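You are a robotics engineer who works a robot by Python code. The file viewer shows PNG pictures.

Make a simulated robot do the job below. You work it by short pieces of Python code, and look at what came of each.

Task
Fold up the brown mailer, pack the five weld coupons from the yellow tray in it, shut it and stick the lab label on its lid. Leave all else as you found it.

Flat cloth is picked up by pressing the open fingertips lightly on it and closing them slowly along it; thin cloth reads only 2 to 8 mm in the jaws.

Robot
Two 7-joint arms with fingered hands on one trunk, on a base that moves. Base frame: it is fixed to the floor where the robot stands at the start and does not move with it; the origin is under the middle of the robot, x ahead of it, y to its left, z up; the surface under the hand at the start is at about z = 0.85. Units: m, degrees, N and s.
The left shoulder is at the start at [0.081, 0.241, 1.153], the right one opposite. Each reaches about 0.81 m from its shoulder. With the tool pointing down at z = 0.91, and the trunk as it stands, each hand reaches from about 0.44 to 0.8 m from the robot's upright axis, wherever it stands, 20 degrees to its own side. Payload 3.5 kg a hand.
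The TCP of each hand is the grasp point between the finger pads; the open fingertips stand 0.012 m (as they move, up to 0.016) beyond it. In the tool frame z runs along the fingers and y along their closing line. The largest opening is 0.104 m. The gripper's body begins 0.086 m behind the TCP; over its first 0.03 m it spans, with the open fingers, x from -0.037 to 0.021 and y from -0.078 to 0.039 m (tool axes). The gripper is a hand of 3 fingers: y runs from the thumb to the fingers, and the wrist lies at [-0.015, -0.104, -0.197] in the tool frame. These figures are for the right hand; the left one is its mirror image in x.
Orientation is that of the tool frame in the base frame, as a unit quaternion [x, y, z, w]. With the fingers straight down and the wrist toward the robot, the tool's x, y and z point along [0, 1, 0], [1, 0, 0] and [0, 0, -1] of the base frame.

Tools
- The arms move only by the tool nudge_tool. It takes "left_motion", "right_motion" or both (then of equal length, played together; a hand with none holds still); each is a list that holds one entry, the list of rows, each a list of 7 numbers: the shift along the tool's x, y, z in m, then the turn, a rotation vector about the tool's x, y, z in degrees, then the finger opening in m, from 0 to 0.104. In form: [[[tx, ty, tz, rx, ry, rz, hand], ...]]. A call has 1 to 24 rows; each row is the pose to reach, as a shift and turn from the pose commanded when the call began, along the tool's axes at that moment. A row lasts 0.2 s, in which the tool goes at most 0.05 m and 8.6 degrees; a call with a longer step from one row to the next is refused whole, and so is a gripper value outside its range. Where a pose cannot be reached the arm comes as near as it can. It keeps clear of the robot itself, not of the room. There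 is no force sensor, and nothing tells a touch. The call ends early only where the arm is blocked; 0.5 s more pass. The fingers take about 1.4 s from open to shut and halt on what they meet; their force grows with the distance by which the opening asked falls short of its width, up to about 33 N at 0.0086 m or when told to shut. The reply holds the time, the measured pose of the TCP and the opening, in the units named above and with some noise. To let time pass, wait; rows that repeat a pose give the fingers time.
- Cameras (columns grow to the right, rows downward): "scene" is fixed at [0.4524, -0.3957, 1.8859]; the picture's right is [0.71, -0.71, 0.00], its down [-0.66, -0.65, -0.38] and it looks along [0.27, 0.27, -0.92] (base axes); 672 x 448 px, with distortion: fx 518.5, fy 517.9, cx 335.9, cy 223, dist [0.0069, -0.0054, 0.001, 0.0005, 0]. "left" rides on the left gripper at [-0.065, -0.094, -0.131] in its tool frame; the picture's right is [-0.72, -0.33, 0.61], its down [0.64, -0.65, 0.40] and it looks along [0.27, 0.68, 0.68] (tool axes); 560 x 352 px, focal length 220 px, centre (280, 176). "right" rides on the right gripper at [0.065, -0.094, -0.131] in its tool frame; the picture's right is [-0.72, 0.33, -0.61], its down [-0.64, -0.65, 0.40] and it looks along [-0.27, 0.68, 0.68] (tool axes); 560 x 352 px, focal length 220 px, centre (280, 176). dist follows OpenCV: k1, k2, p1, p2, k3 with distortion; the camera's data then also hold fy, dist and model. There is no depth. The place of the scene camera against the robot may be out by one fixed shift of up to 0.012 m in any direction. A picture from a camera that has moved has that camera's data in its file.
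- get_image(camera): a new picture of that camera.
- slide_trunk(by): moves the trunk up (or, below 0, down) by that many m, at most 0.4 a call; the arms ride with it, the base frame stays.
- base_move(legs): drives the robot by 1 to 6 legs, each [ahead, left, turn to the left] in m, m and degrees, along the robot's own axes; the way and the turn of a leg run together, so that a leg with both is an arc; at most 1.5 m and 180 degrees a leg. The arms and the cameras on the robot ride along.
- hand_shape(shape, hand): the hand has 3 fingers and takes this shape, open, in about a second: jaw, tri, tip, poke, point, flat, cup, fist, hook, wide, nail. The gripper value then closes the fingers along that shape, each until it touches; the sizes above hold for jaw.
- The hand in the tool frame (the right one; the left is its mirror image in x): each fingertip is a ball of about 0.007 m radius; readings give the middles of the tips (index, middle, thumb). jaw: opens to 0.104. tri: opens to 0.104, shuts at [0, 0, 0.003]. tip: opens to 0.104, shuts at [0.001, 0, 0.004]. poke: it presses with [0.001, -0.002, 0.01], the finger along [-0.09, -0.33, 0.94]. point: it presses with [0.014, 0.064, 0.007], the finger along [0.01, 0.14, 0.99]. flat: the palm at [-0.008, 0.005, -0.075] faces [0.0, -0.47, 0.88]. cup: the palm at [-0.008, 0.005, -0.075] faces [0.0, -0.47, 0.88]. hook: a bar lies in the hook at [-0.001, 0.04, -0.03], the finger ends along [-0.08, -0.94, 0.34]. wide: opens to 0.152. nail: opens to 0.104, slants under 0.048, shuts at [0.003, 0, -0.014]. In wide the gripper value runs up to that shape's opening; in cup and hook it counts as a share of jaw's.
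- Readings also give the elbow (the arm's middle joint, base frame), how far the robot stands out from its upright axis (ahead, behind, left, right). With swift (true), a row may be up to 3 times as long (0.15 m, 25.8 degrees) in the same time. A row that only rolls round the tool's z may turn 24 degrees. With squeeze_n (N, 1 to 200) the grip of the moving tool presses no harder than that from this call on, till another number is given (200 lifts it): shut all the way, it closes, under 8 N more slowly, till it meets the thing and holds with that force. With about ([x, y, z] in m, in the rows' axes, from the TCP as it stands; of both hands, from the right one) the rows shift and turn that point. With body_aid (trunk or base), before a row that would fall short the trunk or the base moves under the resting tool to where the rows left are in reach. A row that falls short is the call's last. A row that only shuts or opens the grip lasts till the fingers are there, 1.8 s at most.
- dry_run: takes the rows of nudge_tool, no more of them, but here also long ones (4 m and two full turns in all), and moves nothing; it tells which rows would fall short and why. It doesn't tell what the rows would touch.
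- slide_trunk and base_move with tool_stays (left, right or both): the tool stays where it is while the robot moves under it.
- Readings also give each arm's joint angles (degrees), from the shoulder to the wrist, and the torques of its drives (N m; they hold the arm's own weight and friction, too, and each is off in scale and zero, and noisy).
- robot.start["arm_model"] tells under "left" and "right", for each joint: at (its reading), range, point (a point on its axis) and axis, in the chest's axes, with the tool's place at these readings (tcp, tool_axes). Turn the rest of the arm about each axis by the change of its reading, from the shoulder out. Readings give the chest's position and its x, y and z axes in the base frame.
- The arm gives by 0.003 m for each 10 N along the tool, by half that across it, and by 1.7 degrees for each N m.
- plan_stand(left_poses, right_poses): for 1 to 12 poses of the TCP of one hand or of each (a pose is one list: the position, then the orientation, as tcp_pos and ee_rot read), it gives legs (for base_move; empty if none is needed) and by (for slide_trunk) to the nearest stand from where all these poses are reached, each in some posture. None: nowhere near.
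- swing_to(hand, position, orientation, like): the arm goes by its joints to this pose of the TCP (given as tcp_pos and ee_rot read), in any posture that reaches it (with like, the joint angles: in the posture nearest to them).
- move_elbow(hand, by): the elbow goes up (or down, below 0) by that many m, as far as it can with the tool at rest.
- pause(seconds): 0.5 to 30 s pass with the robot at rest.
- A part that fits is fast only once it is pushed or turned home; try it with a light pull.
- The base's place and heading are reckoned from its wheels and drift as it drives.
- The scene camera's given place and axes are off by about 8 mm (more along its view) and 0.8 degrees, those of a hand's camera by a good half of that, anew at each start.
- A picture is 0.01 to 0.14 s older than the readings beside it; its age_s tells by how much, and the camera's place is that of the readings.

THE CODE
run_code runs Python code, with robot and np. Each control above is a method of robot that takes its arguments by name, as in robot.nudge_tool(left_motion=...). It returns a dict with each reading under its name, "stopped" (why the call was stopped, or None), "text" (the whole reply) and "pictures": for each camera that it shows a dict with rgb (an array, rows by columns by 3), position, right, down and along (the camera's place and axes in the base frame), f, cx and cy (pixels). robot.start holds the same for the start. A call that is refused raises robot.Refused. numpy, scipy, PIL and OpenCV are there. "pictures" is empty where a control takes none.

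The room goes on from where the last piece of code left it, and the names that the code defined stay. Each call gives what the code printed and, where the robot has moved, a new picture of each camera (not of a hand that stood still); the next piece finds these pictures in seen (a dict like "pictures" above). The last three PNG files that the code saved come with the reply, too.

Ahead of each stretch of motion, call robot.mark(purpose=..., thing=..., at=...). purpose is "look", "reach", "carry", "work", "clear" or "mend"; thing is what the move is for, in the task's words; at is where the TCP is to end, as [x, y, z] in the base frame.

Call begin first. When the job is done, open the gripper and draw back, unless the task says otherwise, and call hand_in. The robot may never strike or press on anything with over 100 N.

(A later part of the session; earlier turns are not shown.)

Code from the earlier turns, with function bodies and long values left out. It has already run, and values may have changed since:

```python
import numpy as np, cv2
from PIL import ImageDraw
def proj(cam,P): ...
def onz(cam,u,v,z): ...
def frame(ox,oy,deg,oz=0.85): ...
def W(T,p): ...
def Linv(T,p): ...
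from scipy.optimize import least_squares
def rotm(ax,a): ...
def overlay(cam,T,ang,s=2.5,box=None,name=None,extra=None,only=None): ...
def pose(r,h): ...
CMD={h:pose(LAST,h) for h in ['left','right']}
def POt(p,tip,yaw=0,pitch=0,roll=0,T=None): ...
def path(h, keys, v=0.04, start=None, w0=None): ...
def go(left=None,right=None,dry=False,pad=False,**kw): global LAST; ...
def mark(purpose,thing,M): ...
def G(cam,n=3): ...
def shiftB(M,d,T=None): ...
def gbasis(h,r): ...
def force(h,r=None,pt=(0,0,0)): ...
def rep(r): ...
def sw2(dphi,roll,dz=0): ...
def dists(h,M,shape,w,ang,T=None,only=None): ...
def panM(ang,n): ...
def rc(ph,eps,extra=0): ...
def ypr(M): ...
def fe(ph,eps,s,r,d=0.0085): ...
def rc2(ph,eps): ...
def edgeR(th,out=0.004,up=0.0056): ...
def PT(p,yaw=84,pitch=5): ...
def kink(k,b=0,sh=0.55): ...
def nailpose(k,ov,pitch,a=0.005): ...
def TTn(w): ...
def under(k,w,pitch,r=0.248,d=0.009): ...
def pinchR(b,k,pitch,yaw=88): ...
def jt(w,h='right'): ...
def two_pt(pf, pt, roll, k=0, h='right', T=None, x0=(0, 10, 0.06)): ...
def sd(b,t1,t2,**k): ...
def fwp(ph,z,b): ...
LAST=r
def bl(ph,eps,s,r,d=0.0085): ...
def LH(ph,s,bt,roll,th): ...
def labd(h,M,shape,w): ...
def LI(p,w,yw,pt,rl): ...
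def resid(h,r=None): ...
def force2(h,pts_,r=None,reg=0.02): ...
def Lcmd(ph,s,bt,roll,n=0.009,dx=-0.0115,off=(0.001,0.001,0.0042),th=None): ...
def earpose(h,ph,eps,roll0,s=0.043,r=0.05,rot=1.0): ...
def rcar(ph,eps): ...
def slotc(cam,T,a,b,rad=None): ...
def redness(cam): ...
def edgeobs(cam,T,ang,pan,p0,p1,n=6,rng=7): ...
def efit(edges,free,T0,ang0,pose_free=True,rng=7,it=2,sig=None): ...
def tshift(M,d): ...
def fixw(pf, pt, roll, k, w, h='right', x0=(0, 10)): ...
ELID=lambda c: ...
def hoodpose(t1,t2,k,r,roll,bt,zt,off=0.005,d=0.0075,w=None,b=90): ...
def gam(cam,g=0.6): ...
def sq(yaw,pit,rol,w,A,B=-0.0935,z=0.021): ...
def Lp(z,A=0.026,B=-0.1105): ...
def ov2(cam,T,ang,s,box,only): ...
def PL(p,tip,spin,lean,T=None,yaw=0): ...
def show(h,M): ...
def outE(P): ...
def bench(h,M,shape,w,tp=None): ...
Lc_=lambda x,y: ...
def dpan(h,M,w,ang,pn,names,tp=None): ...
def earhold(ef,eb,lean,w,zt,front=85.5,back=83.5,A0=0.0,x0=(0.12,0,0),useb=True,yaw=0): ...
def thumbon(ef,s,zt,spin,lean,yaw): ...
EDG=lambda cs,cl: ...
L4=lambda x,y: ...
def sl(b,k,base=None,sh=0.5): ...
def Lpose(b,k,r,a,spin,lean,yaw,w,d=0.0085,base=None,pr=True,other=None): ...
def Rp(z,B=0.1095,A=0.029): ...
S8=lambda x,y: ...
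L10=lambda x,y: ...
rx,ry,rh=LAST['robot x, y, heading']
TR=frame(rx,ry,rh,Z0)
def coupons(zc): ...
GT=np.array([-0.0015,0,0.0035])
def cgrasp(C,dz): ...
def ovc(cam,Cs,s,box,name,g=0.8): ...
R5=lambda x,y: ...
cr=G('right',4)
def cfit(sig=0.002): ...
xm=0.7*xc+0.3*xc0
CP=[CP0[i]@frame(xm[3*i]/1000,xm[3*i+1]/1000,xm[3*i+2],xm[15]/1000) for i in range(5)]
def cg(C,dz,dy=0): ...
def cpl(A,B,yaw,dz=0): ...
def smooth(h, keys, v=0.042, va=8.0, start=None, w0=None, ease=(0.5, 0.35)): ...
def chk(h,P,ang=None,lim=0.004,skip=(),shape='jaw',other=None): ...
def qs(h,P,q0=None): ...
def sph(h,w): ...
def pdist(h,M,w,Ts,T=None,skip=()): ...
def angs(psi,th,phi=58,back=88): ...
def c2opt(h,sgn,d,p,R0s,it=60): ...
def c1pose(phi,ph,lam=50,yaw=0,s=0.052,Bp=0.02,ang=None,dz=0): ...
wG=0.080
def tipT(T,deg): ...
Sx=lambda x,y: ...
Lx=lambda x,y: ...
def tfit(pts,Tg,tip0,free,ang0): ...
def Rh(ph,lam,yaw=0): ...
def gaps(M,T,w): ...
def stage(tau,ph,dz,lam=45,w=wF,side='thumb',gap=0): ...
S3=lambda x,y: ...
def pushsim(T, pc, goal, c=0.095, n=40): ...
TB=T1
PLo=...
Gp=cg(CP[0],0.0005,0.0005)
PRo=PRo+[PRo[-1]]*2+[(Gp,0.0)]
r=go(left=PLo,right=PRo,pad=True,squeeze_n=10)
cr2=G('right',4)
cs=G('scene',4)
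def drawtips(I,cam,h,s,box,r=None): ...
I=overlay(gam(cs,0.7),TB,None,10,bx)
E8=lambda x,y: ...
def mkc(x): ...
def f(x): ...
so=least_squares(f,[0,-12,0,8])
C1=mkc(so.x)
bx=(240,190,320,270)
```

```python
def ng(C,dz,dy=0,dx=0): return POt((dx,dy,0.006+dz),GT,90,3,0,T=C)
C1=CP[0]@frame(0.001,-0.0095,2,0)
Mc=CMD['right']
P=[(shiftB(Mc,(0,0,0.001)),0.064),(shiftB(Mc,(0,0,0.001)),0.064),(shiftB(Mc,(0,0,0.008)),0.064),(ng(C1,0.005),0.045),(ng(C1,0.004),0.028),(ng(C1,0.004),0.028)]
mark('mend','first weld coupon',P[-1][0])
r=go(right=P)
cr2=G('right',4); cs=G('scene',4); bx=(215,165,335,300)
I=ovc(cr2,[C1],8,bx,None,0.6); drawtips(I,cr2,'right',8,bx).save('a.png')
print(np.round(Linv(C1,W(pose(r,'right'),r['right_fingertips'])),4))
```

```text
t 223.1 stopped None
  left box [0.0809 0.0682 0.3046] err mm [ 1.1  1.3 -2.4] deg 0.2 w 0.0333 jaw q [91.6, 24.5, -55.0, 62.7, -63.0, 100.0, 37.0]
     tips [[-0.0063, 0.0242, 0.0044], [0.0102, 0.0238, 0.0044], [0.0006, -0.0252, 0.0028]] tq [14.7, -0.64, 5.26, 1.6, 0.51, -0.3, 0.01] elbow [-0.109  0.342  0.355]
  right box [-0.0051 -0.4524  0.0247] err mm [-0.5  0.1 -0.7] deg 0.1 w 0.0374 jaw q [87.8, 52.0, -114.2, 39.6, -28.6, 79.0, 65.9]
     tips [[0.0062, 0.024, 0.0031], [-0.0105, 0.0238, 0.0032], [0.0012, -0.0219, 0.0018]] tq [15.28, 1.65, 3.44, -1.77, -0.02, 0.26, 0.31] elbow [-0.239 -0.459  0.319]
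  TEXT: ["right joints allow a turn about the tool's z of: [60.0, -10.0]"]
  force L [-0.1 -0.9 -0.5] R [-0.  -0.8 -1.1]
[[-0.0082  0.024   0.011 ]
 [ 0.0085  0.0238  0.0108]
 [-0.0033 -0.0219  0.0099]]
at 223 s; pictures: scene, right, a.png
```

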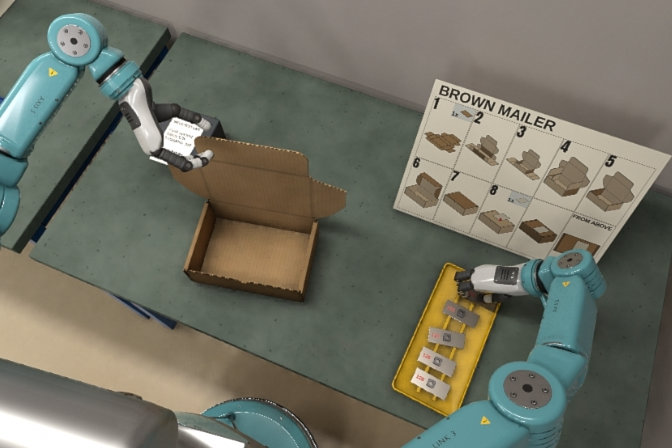

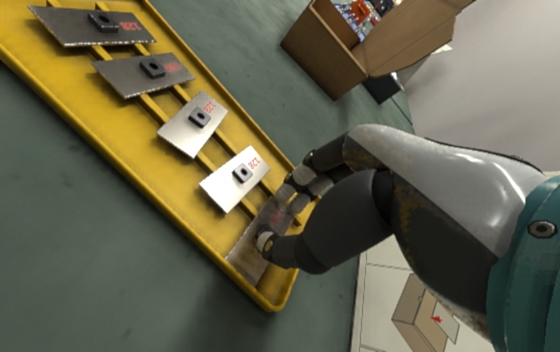

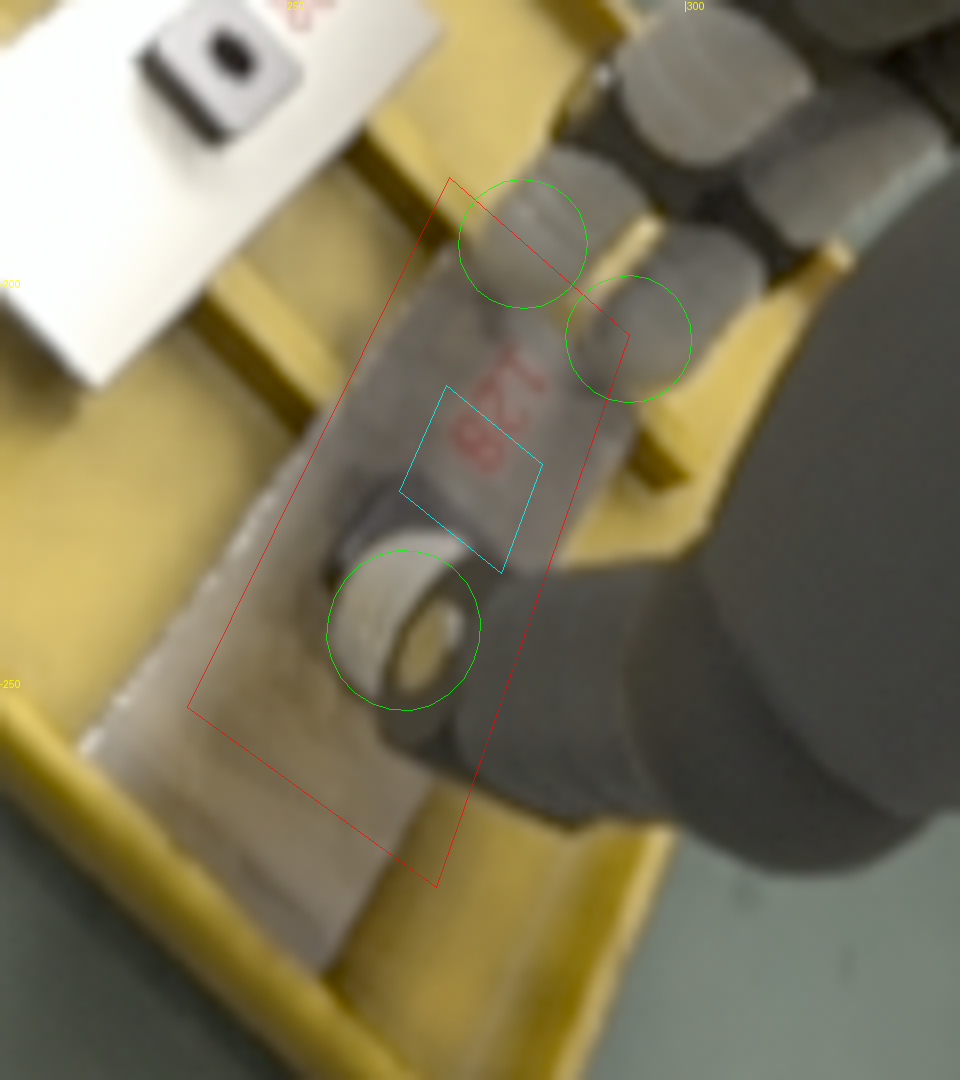

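```python
bx=(435,255,520,325)
I=overlay(gam(cs,0.7),TB,None,10,bx); drawtips(I,cs,'right',10,bx).save('b.png')
# rails, from coupon-free stretches, in coupon 1's first frame
for z in (-0.0015,):
    print('rail R top end',np.round(Linv(CP[0],onz(cr2,*E8(240,265),CP[0][2,3]+z)),4),np.round(Linv(CP[0],onz(cr2,*E8(325,385),CP[0][2,3]+z)),4),np.round(Linv(CP[0],onz(cr2,*E8(215,290),CP[0][2,3]+z)),4))
    print('rail L',np.round(Linv(CP[0],onz(cr2,*E8(460,215),CP[0][2,3]+z)),4),np.round(Linv(CP[0],onz(cr2,*E8(690,470),CP[0][2,3]+z)),4))
for z in (0.0,0.004,0.008): print('rim',z,[np.round(Linv(CP[0],onz(cr2,*E8(*p),CP[0][2,3]+z))[:2],4).tolist() for p in [(80,755),(320,975)]])
def f(x):
    C=mkc(x); o=[]
    for sx,uv in [(1,(325,965)),(1,(435,790)),(1,(570,555)),(1,(630,440)),(-1,(90,745)),(-1,(200,600)),(-1,(300,455)),(-1,(440,250))]:
        a,b=proj(cr2,W(C,[[sx*0.0147,-0.03,0],[sx*0.0147,0.03,0]])); d=(b-a)/np.linalg.norm(b-a); e=np.array(E8(*uv))-a; o.append([d[0]*e[1]-d[1]*e[0]])
    o.append(proj(cr2,W(C,[0.0,0.0215,0]))-E8(500,412))
    return np.concatenate(o)
print('text in c2',np.round(Linv(CP[1],onz(cr,*((545/2.4),(443/2.4)),CP[1][2,3])),4),np.round(Linv(CP[0],onz(cr,215+295/8,200+145/8,CP[0][2,3])),4))
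so=least_squares(f,[0,-20,0,12]); print(np.round(so.x,1),np.round(so.fun,1)); C1=mkc(so.x)
print(np.round(Linv(C1,W(pose(LAST,'right'),LAST['right_fingertips'])),4))
bx=(215,165,335,300); ovc(cr2,[C1],8,bx,'a.png',0.6)
ovc(cs,[C1],10,(435,255,520,325),'c.png',0.6)
```

```text
rail R top end [-0.0301 -0.0034 -0.0015] [-0.0157 -0.0079 -0.0015] [-0.0309 -0.0079 -0.0015]
rail L [-0.0113  0.0231 -0.0015] [ 0.0301  0.0176 -0.0015]
rim 0.0 [[-0.0192, -0.054], [0.0095, -0.0566]]
rim 0.004 [[-0.0205, -0.0557], [0.0074, -0.0583]]
rim 0.008 [[-0.0218, -0.0574], [0.0053, -0.0599]]
text in c2 [0.0002 0.0238 0.    ] [0.0011 0.0224 0.    ]
[  0.1 -19.9  -3.9   8.6] [-0.   1.1  1.1  0.5 -0.6 -0.1 -0.6 -1.4 -0.1 -0.1]
[[-0.0106  0.035   0.006 ]
 [ 0.0061  0.0365  0.0058]
 [-0.0009 -0.0098  0.0118]]
at 223 s; pictures: b.png, a.png, c.png
```

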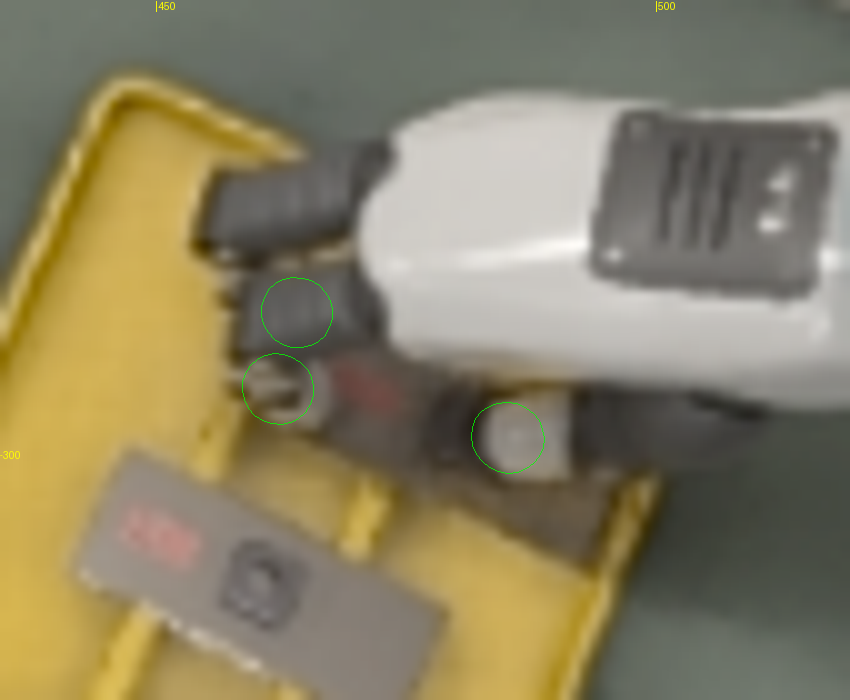

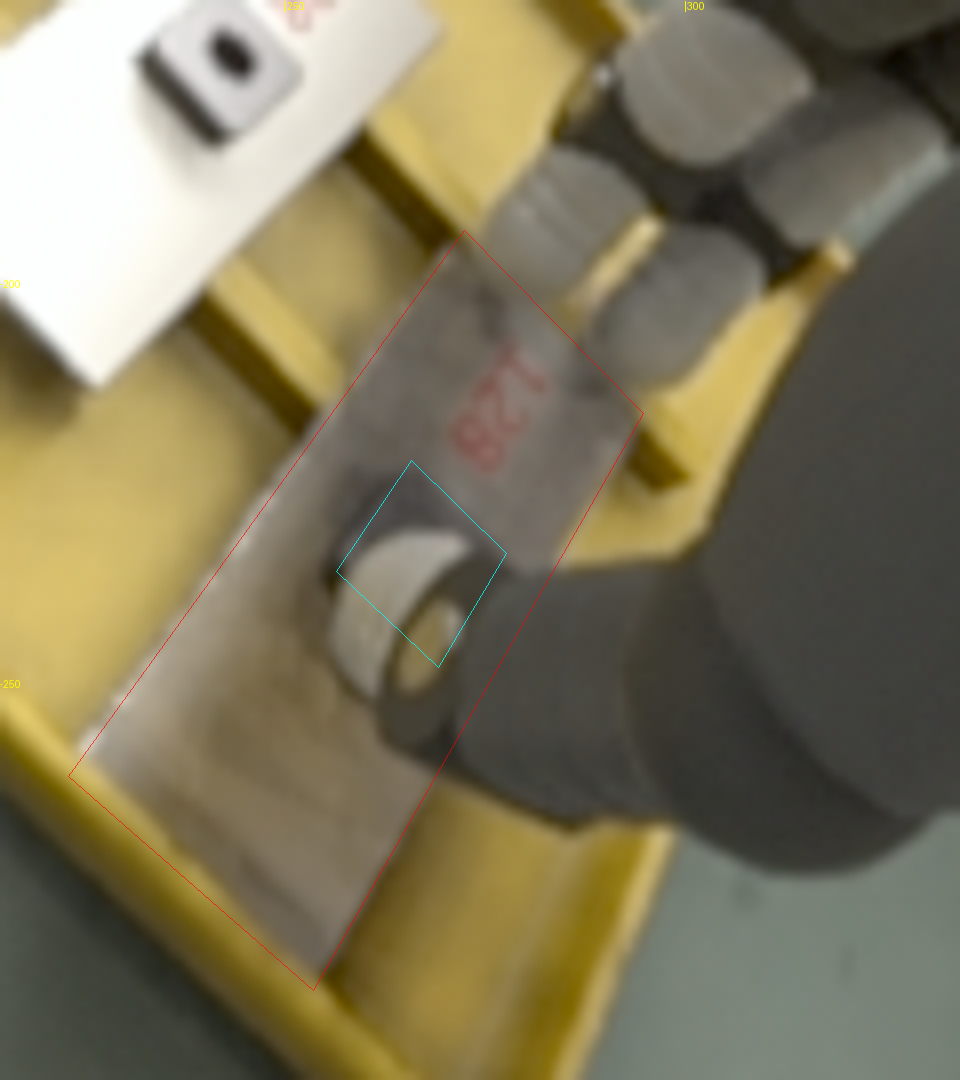

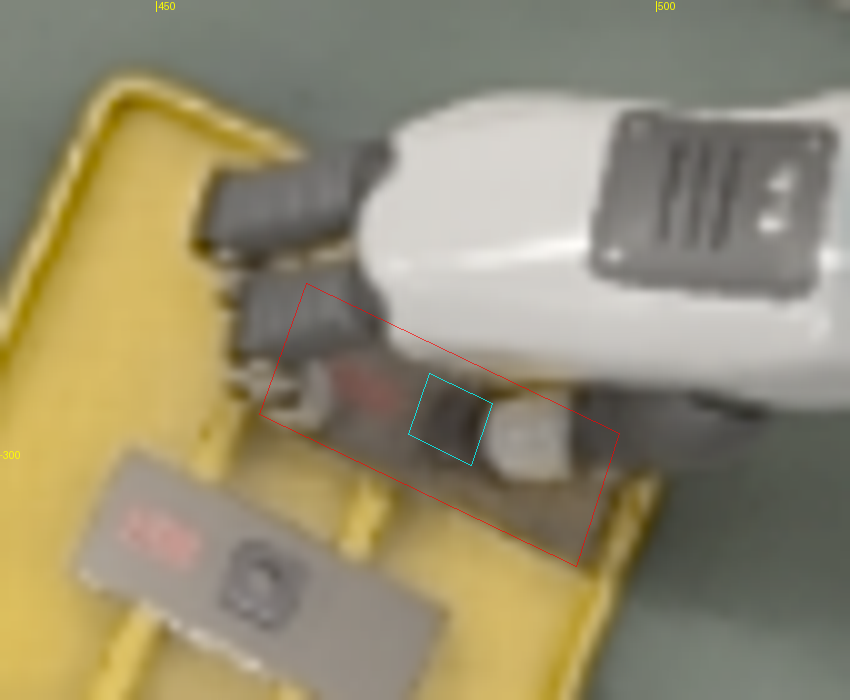

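```python
def mkc(x):
    M=np.eye(4); M[:3,:3]=rotm([1,0,0],np.radians(x[3])); p=np.array([0,-0.011,-0.0015]); M[:3,3]=p-M[:3,:3]@p
    return CP[0]@M@frame(x[0]/1000,x[1]/1000,x[2],0)
f0=f
def f2(x):
    o=f0(x); C=mkc(x); o[-2:]=proj(cr2,W(C,[0.0,0.023,0]))-E8(500,412); return np.r_[o,(x[3]-10)*0.3]
so=least_squares(f2,[0,-20,0,10]); print(np.round(so.x,1),np.round(so.fun,1)); C1=mkc(so.x)
print(np.round(Linv(C1,W(pose(LAST,'right'),LAST['right_fingertips'])),4))
Cf=CP[0]@frame(so.x[0]/1000,so.x[1]/1000,so.x[2],0)
w1=0.052; thumb=Linv(Cf,W(C1,[-0.001,-0.0165,0.0066]))
Mg=POt(thumb,jt(w1)[2],90,3,0,T=Cf)
print(np.round(Linv(CP[0],W(Mg,jt(w1))),4),np.round(Linv(C1,W(Mg,jt(w1))),4),show('right',Mg))
Mc=CMD['right']
P=[(Mc,w1),(shiftB(Mg,(0,0,0.006)),w1),(shiftB(Mg,(0,0,0.002)),w1),(Mg,w1)]
mark('mend','first weld coupon',Mg)
r=go(right=P,squeeze_n=5)
cr2=G('right',4); cs=G('scene',4); bx=(215,165,335,300)
I=ovc(cr2,[C1],8,bx,None,0.6); drawtips(I,cr2,'right',8,bx).save('a.png')
print(np.round(Linv(C1,W(pose(r,'right'),r['right_fingertips'])),4))
```

```text
[  0.4 -20.7  -3.9   8.8] [ 0.2  1.2  1.2  0.6 -0.7 -0.2 -0.7 -1.5 -0.2 -0.1 -0.3]
[[-0.0109  0.0359  0.0069]
 [ 0.0057  0.0374  0.0068]
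 [-0.0013 -0.0089  0.0129]]
[[-0.0032  0.0292  0.0045]
 [ 0.0138  0.028   0.0045]
 [-0.0017 -0.0381  0.0025]] [[-0.007   0.05   -0.0018]
 [ 0.01    0.05   -0.0016]
 [-0.001  -0.0165  0.0066]] ([76, 56, -87, 46, -47, 77, 77], 'err', 0, 0, 'mg', 38, 'wrist', [-0.015, -0.562, 0.21], 'elb', [-0.264, -0.469, 0.297])
t 224.8 stopped None
  left box [0.0805 0.0685 0.3047] err mm [ 0.7  1.6 -2.3] deg 0.2 w 0.0333 jaw q [91.6, 24.5, -55.0, 62.7, -63.0, 100.0, 37.0]
     tips [[-0.0063, 0.0242, 0.0044], [0.0102, 0.0238, 0.0044], [0.0006, -0.0252, 0.0028]] tq [14.46, -0.39, 5.11, 1.84, 0.53, -0.26, -0.04] elbow [-0.109  0.342  0.355]
  right box [-0.0014 -0.4483  0.0186] err mm [ 1.3 -0.4 -0. ] deg 0.4 w 0.0508 jaw q [88.3, 54.6, -114.2, 45.4, -28.5, 72.5, 71.3]
     tips [[0.0065, 0.033, 0.0041], [-0.0118, 0.0332, 0.0039], [-0.0001, -0.0331, 0.0028]] tq [12.85, 0.75, 3.22, -1.39, -0.06, 0.04, 0.22] elbow [-0.25  -0.466  0.323]
  TEXT: ["right joints allow a turn about the tool's z of: [60.0, -20.0]"]
  force L [-0.3 -0.9 -0.7] R [ 0.6  0.4 -5.3]
[[-0.0062  0.0493 -0.002 ]
 [ 0.0121  0.0496 -0.0016]
 [ 0.0005 -0.0162  0.0064]]
at 225 s; pictures: scene, right, a.png
```

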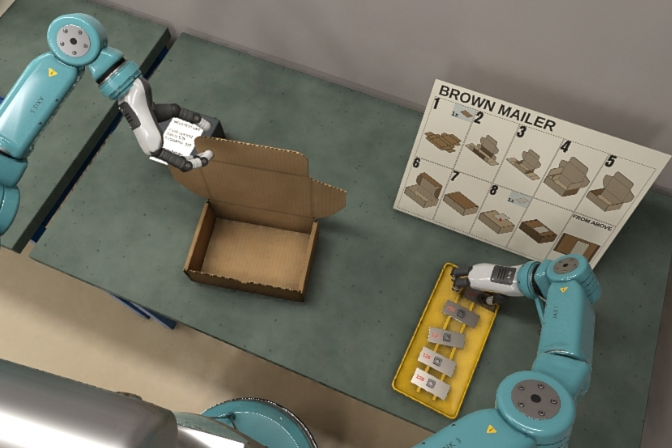

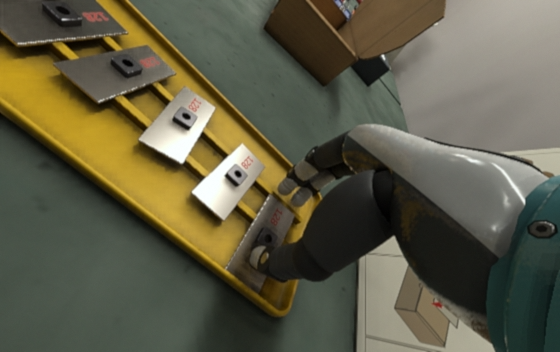

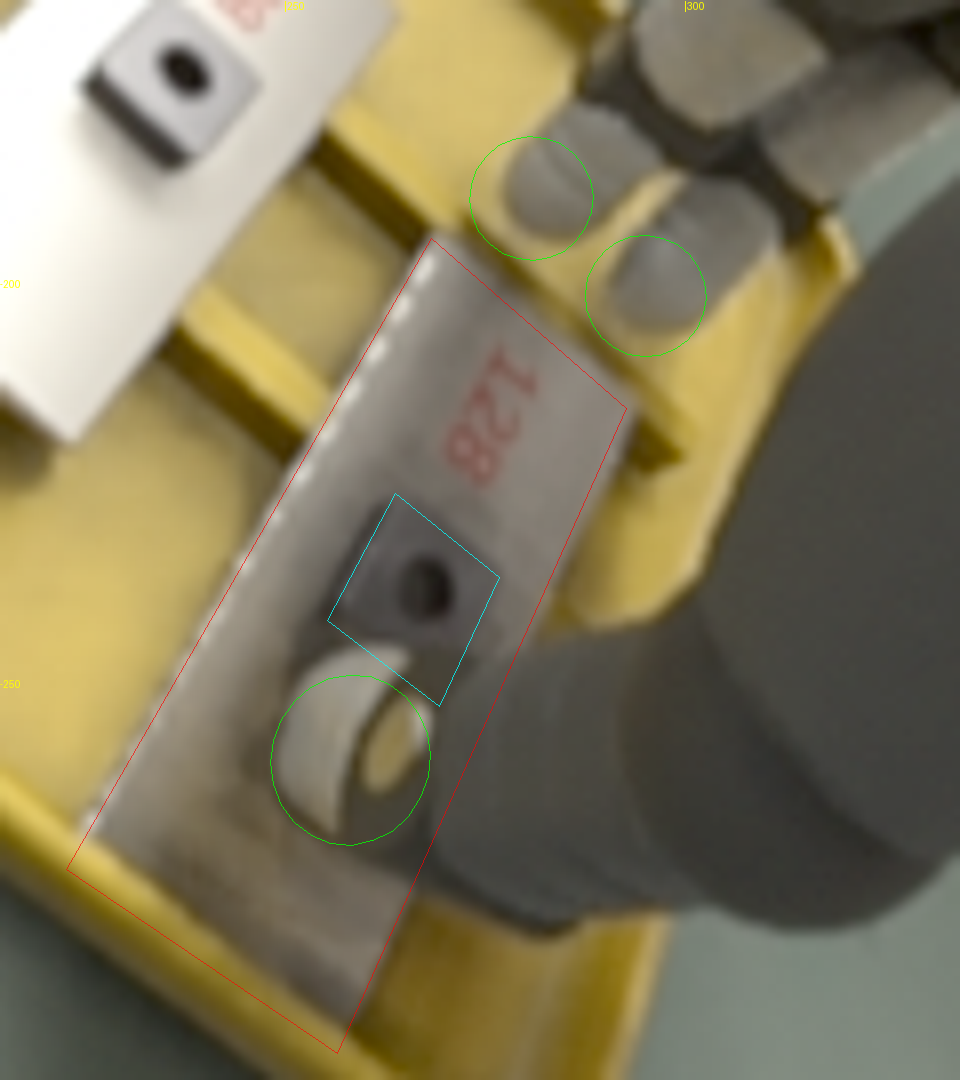

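```python
Mg2=Mg.copy(); Mg2[:3,3]+=Cf[:3,:3]@np.array([-0.001,0.001,0.0006])
mark('reach','first weld coupon',Mg2)
r=go(right=[(Mg2,w1),(Mg2,0.0)],squeeze_n=5)
cr2=G('right',4); bx=(215,165,335,300)
I=ovc(cr2,[C1],8,bx,None,0.6); drawtips(I,cr2,'right',8,bx).save('a.png')
print(np.round(Linv(C1,W(pose(r,'right'),r['right_fingertips'])),4))
```

```text
t 226.3 stopped None
  left box [0.0803 0.0681 0.3047] err mm [ 0.6  1.2 -2.3] deg 0.2 w 0.0333 jaw q [91.6, 24.5, -55.0, 62.7, -63.0, 100.0, 37.0]
     tips [[-0.0063, 0.0242, 0.0044], [0.0102, 0.0238, 0.0044], [0.0006, -0.0252, 0.0028]] tq [14.87, -0.48, 5.43, 1.69, 0.53, -0.31, -0.03] elbow [-0.109  0.342  0.355]
  right box [-0.0026 -0.4482  0.0215] err mm [ 0.8 -1.5  2.3] deg 0.6 w 0.04 jaw q [88.8, 55.2, -114.5, 46.7, -29.0, 71.8, 72.0]
     tips [[0.0064, 0.0284, 0.0037], [-0.0111, 0.0301, 0.0044], [-0.0003, -0.0294, 0.0043]] tq [12.05, 0.0, 3.66, -0.45, 0.4, 0.35, 0.3] elbow [-0.248 -0.466  0.322]
  TEXT: ["right joints allow a turn about the tool's z of: [60.0, -20.0]"]
  force L [-0.1 -0.7 -0. ] R [ 0.1  2.8 -5.3]
[[-0.0072  0.0451  0.0017]
 [ 0.0103  0.0467  0.001 ]
 [-0.0006 -0.0125  0.0076]]
at 226 s; pictures: scene, right, a.png
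```

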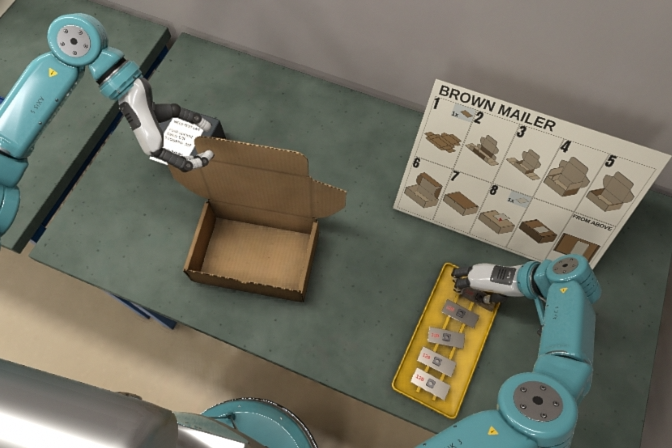

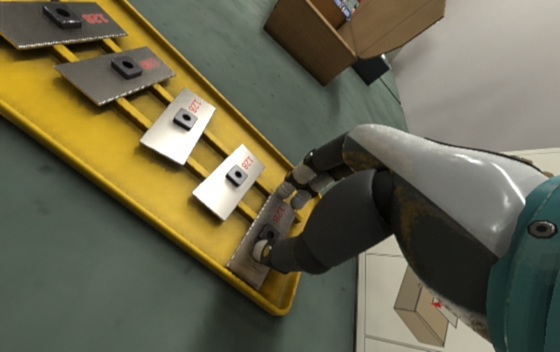

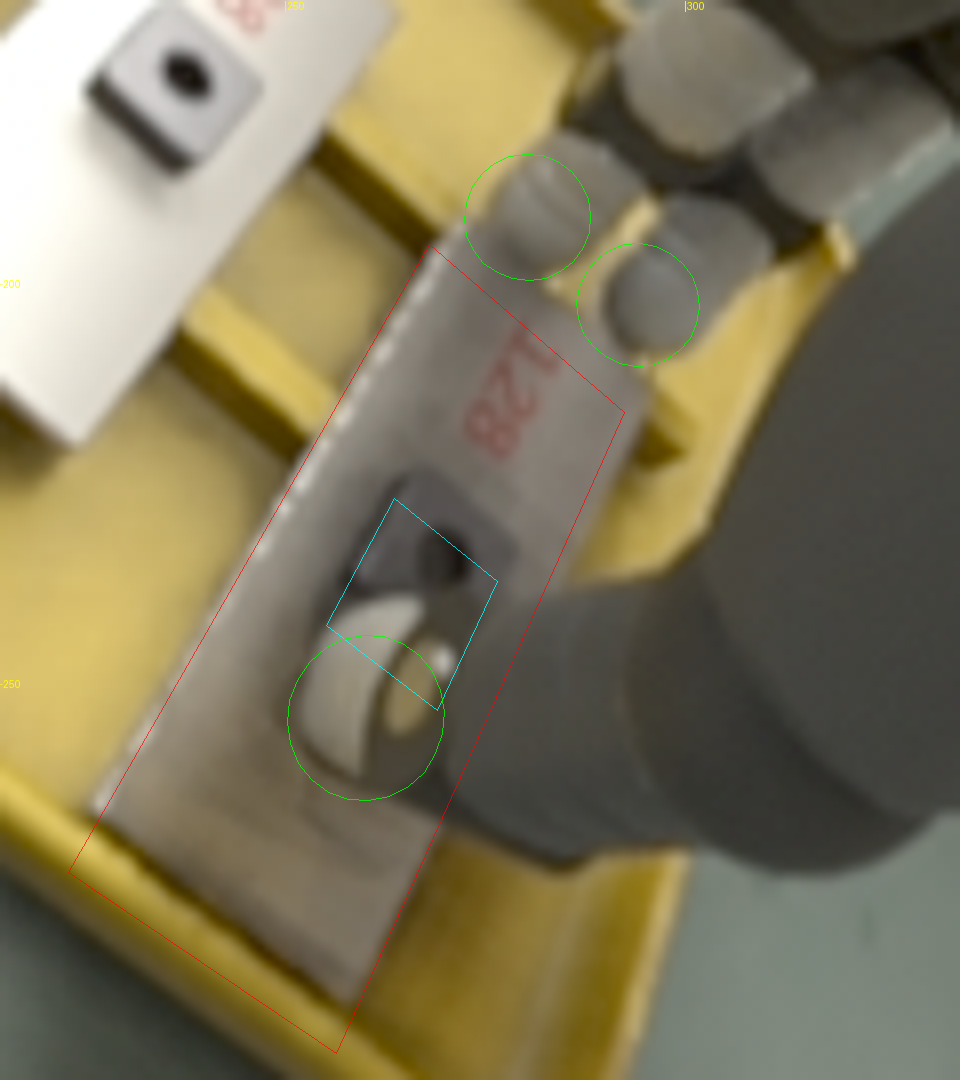

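```python
mv=lambda M,d:shiftB(M,d,Cf)
P=[(mv(Mg2,(0,0.001,0.0015)),0.0),(mv(Mg2,(0,0.002,0.0028)),0.0),(mv(Mg2,(0,0.003,0.0035)),0.0),(mv(Mg2,(0,0.004,0.0042)),0.0),(mv(Mg2,(0,0.008,0.007)),0.0),(mv(Mg2,(0,0.014,0.012)),0.0),(mv(Mg2,(0,0.022,0.017)),0.0)]
mark('carry','first weld coupon',P[-1][0])
r=go(right=P)
cr2=G('right',4); bx=(195,145,335,300)
I=overlay(gam(cr2,0.6),TB,None,7,bx); drawtips(I,cr2,'right',7,bx).save('a.png')
```

```text
t 228.3 stopped None
  left box [0.0808 0.068  0.3046] err mm [ 1.   1.2 -2.4] deg 0.1 w 0.0333 jaw q [91.6, 24.5, -55.0, 62.7, -63.0, 100.0, 37.0]
     tips [[-0.0063, 0.0242, 0.0044], [0.0102, 0.0238, 0.0044], [0.0006, -0.0252, 0.0028]] tq [14.74, -0.52, 5.28, 1.69, 0.52, -0.29, 0.0] elbow [-0.109  0.342  0.355]
  right box [ 0.0028 -0.425   0.0367] err mm [1.1 0.2 0.5] deg 0.3 w 0.0245 jaw q [92.2, 56.7, -114.8, 54.0, -31.0, 68.9, 77.0]
     tips [[0.0059, 0.0175, 0.0034], [-0.0114, 0.0233, 0.0039], [0.0001, -0.0171, 0.0031]] tq [14.17, 0.89, 4.69, -1.59, 0.39, 0.4, 0.23] elbow [-0.258 -0.473  0.335]
  TEXT: ["right joints allow a turn about the tool's z of: [50.0, -30.0]"]
  force L [-0.2 -0.8 -0.4] R [-0.6 -0.3 -0.3]
at 229 s; pictures: scene, right, a.png
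```

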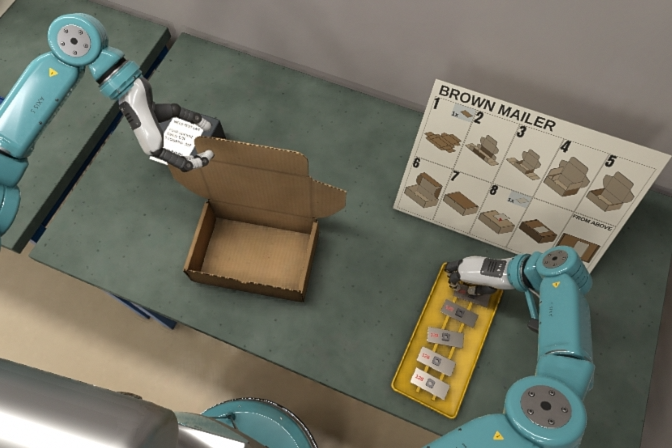

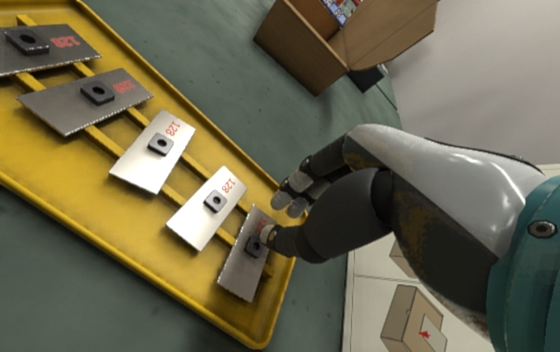

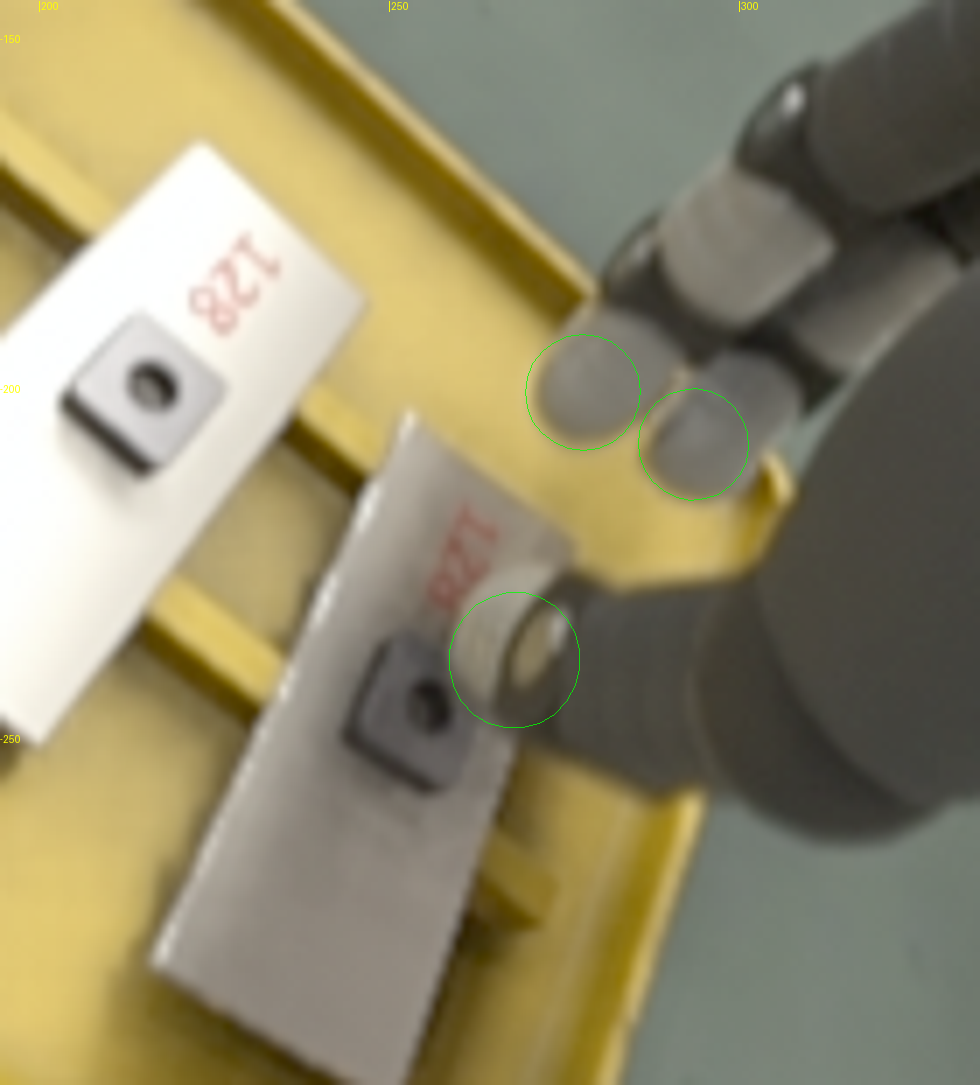

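```python
cr2=G('right',5); cs=G('scene',5)
def cedge(cams,C0,rng=3.5,zfree=False,excl=None):
    C=C0.copy()
    for it in range(3):
        ob=[]
        for cam,ex in cams:
            im=np.asarray(cam['rgb']).astype(float); from scipy.ndimage import map_coordinates as mc
            Y=(im[...,0]+im[...,1])/2-im[...,2]; Y=Y/(im.sum(2)/3+25)
            for (p,q) in [((.0147,-.031),(.0147,.031)),((-.0147,-.031),(-.0147,.031)),((-.011,.035),(.011,.035)),((-.011,-.035),(.011,-.035))]:
                n=10 if p[0]==q[0] else 6
                for t in np.linspace(0,1,n):
                    P=np.r_[np.array(p)*(1-t)+np.array(q)*t,-0.0004]; nn=np.array([np.sign(p[0]),0,0]) if p[0]==q[0] else np.array([0,np.sign(p[1]),0])
                    u=proj(cam,W(C,P)); tt=proj(cam,W(C,P+np.cross(nn,[0,0,1])*0.001))-u; nv=np.array([tt[1],-tt[0]]); nv/=np.linalg.norm(nv)
                    if nv@(proj(cam,W(C,P+nn*0.001))-u)<0: nv=-nv
                    if not(6<u[0]<im.shape[1]-6 and 6<u[1]<im.shape[0]-6): continue
                    s=np.arange(-rng,rng+.01,0.25); v=mc(Y,[u[1]+s*nv[1],u[0]+s*nv[0]],order=1)
                    if v[-1]-v[0]<0.3: continue
                    k=np.argmax(v>(v[0]+v[-1])/2); ob.append((cam,P,u+nv*(s[k]-0.125),nv))
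        def f(x):
            Cx=C@frame(x[0]/1000,x[1]/1000,x[2],0); return np.r_[[nv@(proj(c,W(Cx,P))-uv) for c,P,uv,nv in ob],x*0.05]
        so=least_squares(f,[0,0,0],loss='soft_l1'); C=C@frame(so.x[0]/1000,so.x[1]/1000,so.x[2],0)
    D=np.linalg.inv(C0)@C; print('n',len(ob),'shift',np.round(D[:2,3]*1000,1),round(np.degrees(np.arctan2(D[1,0],D[0,0])),1),'rms',round(float(np.sqrt(np.mean(so.fun[:-3]**2))),2)); return C
c0=onz(cr2,195+152/7,145+965/7,CP[0][2,3]); c1=onz(cr2,195+408/7,145+408/7,CP[0][2,3]); d=(c1-c0)/np.linalg.norm(c1-c0); ctr=(c0+c1)/2+0.0147*np.array([d[1],-d[0],0])
Cn=frame(ctr[0],ctr[1],np.degrees(np.arctan2(d[1],d[0]))-90,CP[0][2,3]); print(Linv(CP[0],ctr),np.linalg.norm(c1-c0))
CPold=[c.copy() for c in CP]
CP[0]=cedge([(cr2,None)],Cn)
for i in range(1,5): CP[i]=cedge([(cr2,None)],CP[i],5)
ovc(cr2,CP,3,(0,0,340,352),'a.png'); print(np.round(Linv(CP[0],W(pose(LAST,'right'),LAST['right_fingertips'])),4))
for i in range(5): print(np.round(Linv(TR,CP[i][:3,3]),4),round(np.degrees(np.arctan2(CP[i][1,1],CP[i][0,1]))-rh,1))
```

```text
[0.0007662  0.00010743 0.        ] 0.07119824082454554
n 26 shift [-0.3 -0.9] 0.5 rms 1.22
n 32 shift [-0.4  1.6] -0.1 rms 1.15
n 32 shift [-0.2  1.3] -0.6 rms 1.23
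n 31 shift [-0.7  1.6] -0.5 rms 0.97
n 17 shift [-0.5  1.9] 0.2 rms 0.59
[[-0.0031  0.0373  0.0223]
 [ 0.0145  0.0421  0.0221]
 [ 0.0005  0.0025  0.0208]]
[ 0.4951 -0.4345  0.0119] 83.4
[ 0.4519 -0.4156  0.0119] 75.8
[ 0.398  -0.3959  0.0119] 92.8
[ 0.3487 -0.3855  0.0119] 77.4
[ 0.3059 -0.3807  0.0119] 75.9
at 229 s; pictures: a.png
```

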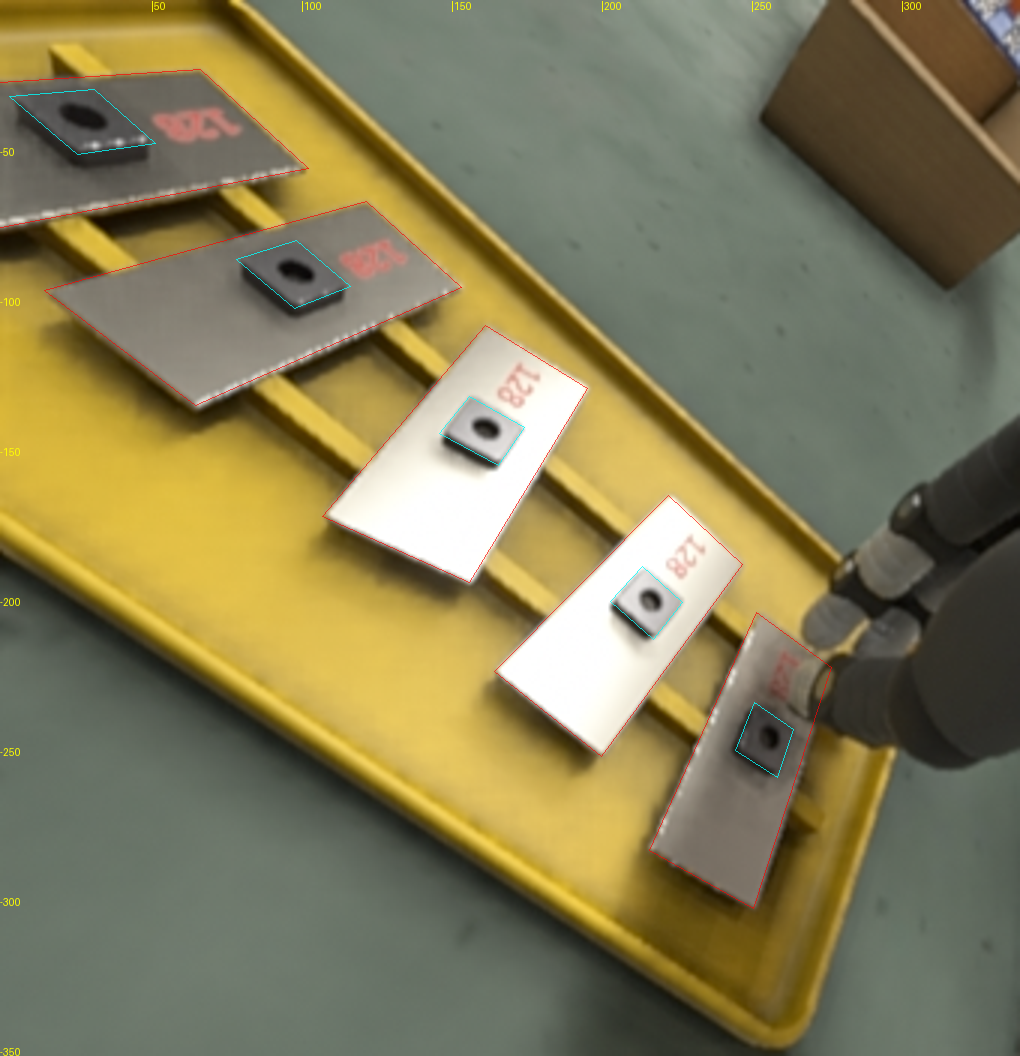

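```python
wG=0.078
def cg(C,dz,dy=0): return POt((0,dy,-0.002+dz),GT,90,0.5,0,T=C)
Gp=cg(CP[0],0,0.001)
P=[(CMD['right'],0.05),(cg(CP[0],0.020,0.008),wG),(cg(CP[0],0.018,0.001),wG),(cg(CP[0],0.018,0.001),wG+0.0001)]
P=[(CMD['right'],wG),(cg(CP[0],0.019,0.003),wG),(cg(CP[0],0.011,0.001),wG),(cg(CP[0],0.004,0.001),wG),(Gp,wG)]
mark('reach','first weld coupon',Gp)
r=go(right=P,squeeze_n=6)
cr2=G('right',4); bx=(215,165,335,300)
I=ovc(cr2,[CP[0]],8,bx,None,0.6); drawtips(I,cr2,'right',8,bx).save('a.png')
print(np.round(Linv(CP[0],W(pose(r,'right'),r['right_fingertips'])),4))
```

```text
t 231.3 stopped None
  left box [0.0797 0.0693 0.3042] err mm [-0.   2.4 -2.8] deg 0.2 w 0.0333 jaw q [91.6, 24.5, -55.0, 62.7, -63.0, 100.0, 37.0]
     tips [[-0.0063, 0.0242, 0.0044], [0.0102, 0.0238, 0.0044], [0.0006, -0.0252, 0.0028]] tq [15.05, -0.47, 5.45, 1.44, 0.52, -0.27, 0.01] elbow [-0.109  0.342  0.355]
  right box [-0.001  -0.441   0.0192] err mm [2.5 1.7 5.8] deg 1.2 w 0.0787 jaw q [90.0, 53.8, -115.1, 48.0, -32.8, 71.6, 72.6]
     tips [[0.0057, 0.0465, 0.0039], [-0.0107, 0.0462, 0.0035], [0.0011, -0.0491, 0.0021]] tq [5.66, 0.98, 0.12, -0.86, -0.93, -0.9, -0.21] elbow [-0.245 -0.465  0.327]
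  TEXT: ["right joints allow a turn about the tool's z of: [60.0, -20.0]"]
  force L [-0.1 -0.3  0.1] R [  2.1   0.2 -20.7]
[[-0.005   0.0495  0.0029]
 [ 0.0114  0.0492  0.0032]
 [-0.0006 -0.0461  0.0058]]
at 231 s; pictures: scene, right, a.png
```

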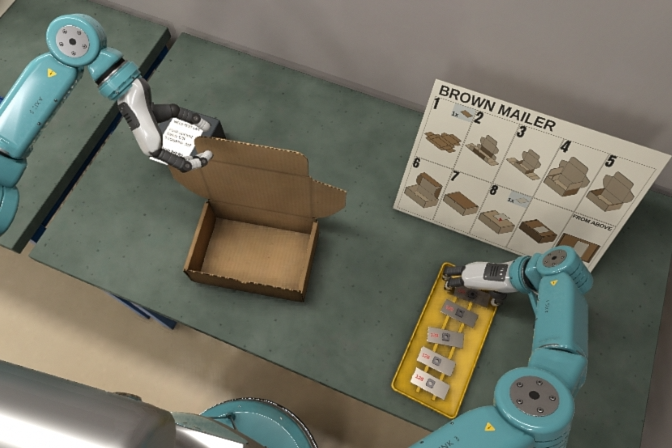

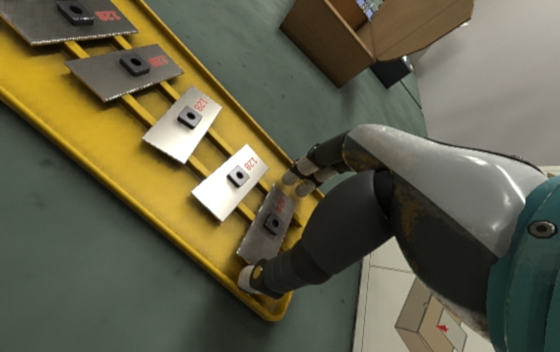

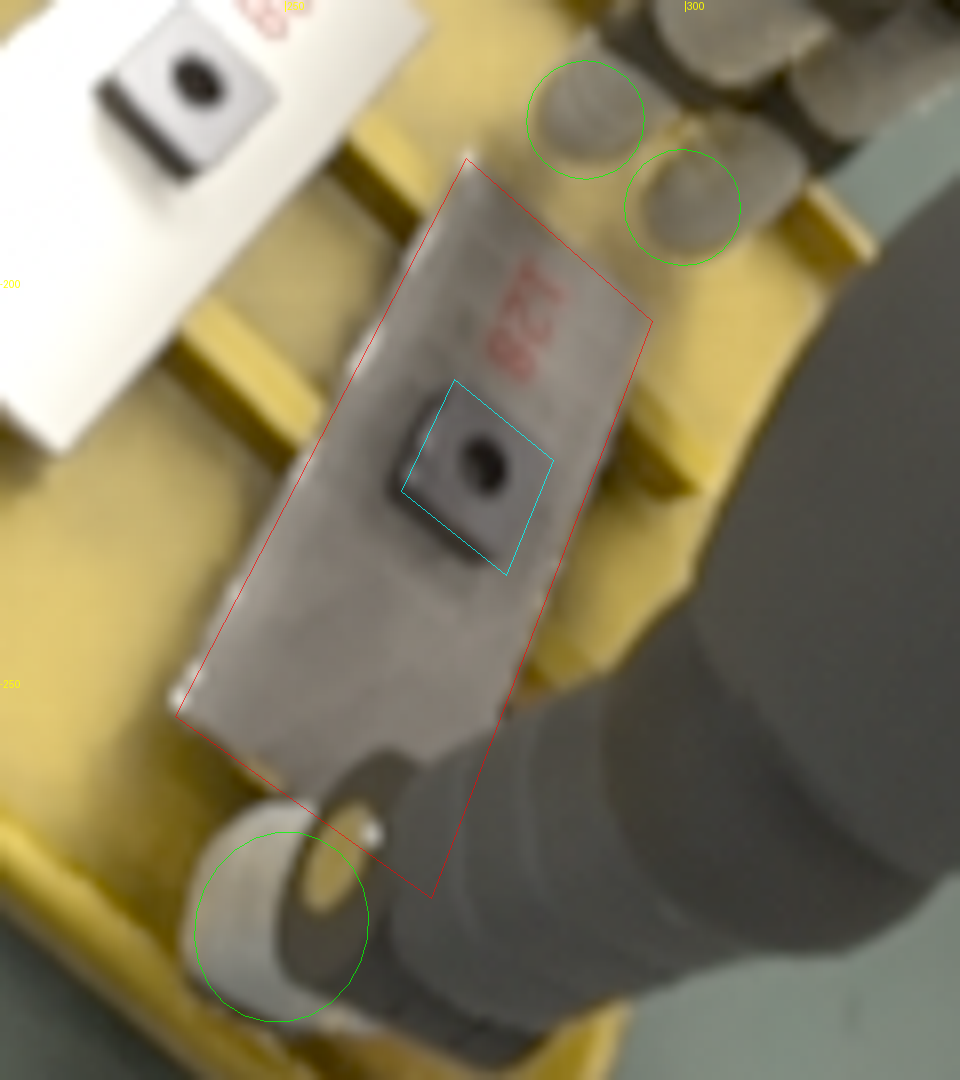

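```python
mark('mend','first weld coupon',cg(CP[0],0.008,0.003))
r=go(right=[(cg(CP[0],0.006,0.001),wG),(cg(CP[0],0.009,0.003),wG)])
cr3=G('right',4); cs=G('scene',4); bx=(205,165,335,330)
I=ovc(cr3,[CP[0]],7,bx,None,0.6); drawtips(I,cr3,'right',7,bx).save('a.png')
print(np.round(Linv(CP[0],W(pose(r,'right'),r['right_fingertips'])),4))
print(np.round(Linv(CP[0],np.array(cr3['position'])),4),np.round(Linv(CP[0],np.array(cs['position'])),4))
bx=(460,270,515,325)
I=ovc(cs,[CP[0]],16,bx,None,0.7); drawtips(I,cs,'right',16,bx).save('b.png')
```

```text
t 232.2 stopped None
  left box [0.0817 0.0684 0.3058] err mm [ 1.9  1.5 -1.2] deg 0.2 w 0.0333 jaw q [91.7, 24.5, -55.0, 62.7, -63.0, 100.0, 37.0]
     tips [[-0.0063, 0.0242, 0.0044], [0.0102, 0.0238, 0.0044], [0.0006, -0.0252, 0.0028]] tq [14.84, -0.2, 5.16, 1.58, 0.51, -0.29, 0.0] elbow [-0.109  0.342  0.355]
  right box [-0.0025 -0.4406  0.021 ] err mm [ 0.7  0.1 -1.4] deg 0.4 w 0.0789 jaw q [90.0, 54.4, -114.7, 48.6, -32.5, 72.1, 72.6]
     tips [[0.0057, 0.0465, 0.0039], [-0.0107, 0.0462, 0.0035], [-0.0013, -0.0448, 0.0032]] tq [14.64, 0.56, 4.51, -1.88, 0.34, 0.41, 0.2] elbow [-0.251 -0.466  0.329]
  TEXT: ["right joints allow a turn about the tool's z of: [50.0, -20.0]"]
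  force L [ 0.  -0.5 -0.4] R [-0.2  0.2 -0.3]
[[-0.0065  0.0497  0.0055]
 [ 0.0099  0.0494  0.0058]
 [ 0.0004 -0.0416  0.0057]]
[-0.0691 -0.0952  0.1423] [-0.358  0.162  1.02 ]
at 232 s; pictures: scene, a.png, b.png
```

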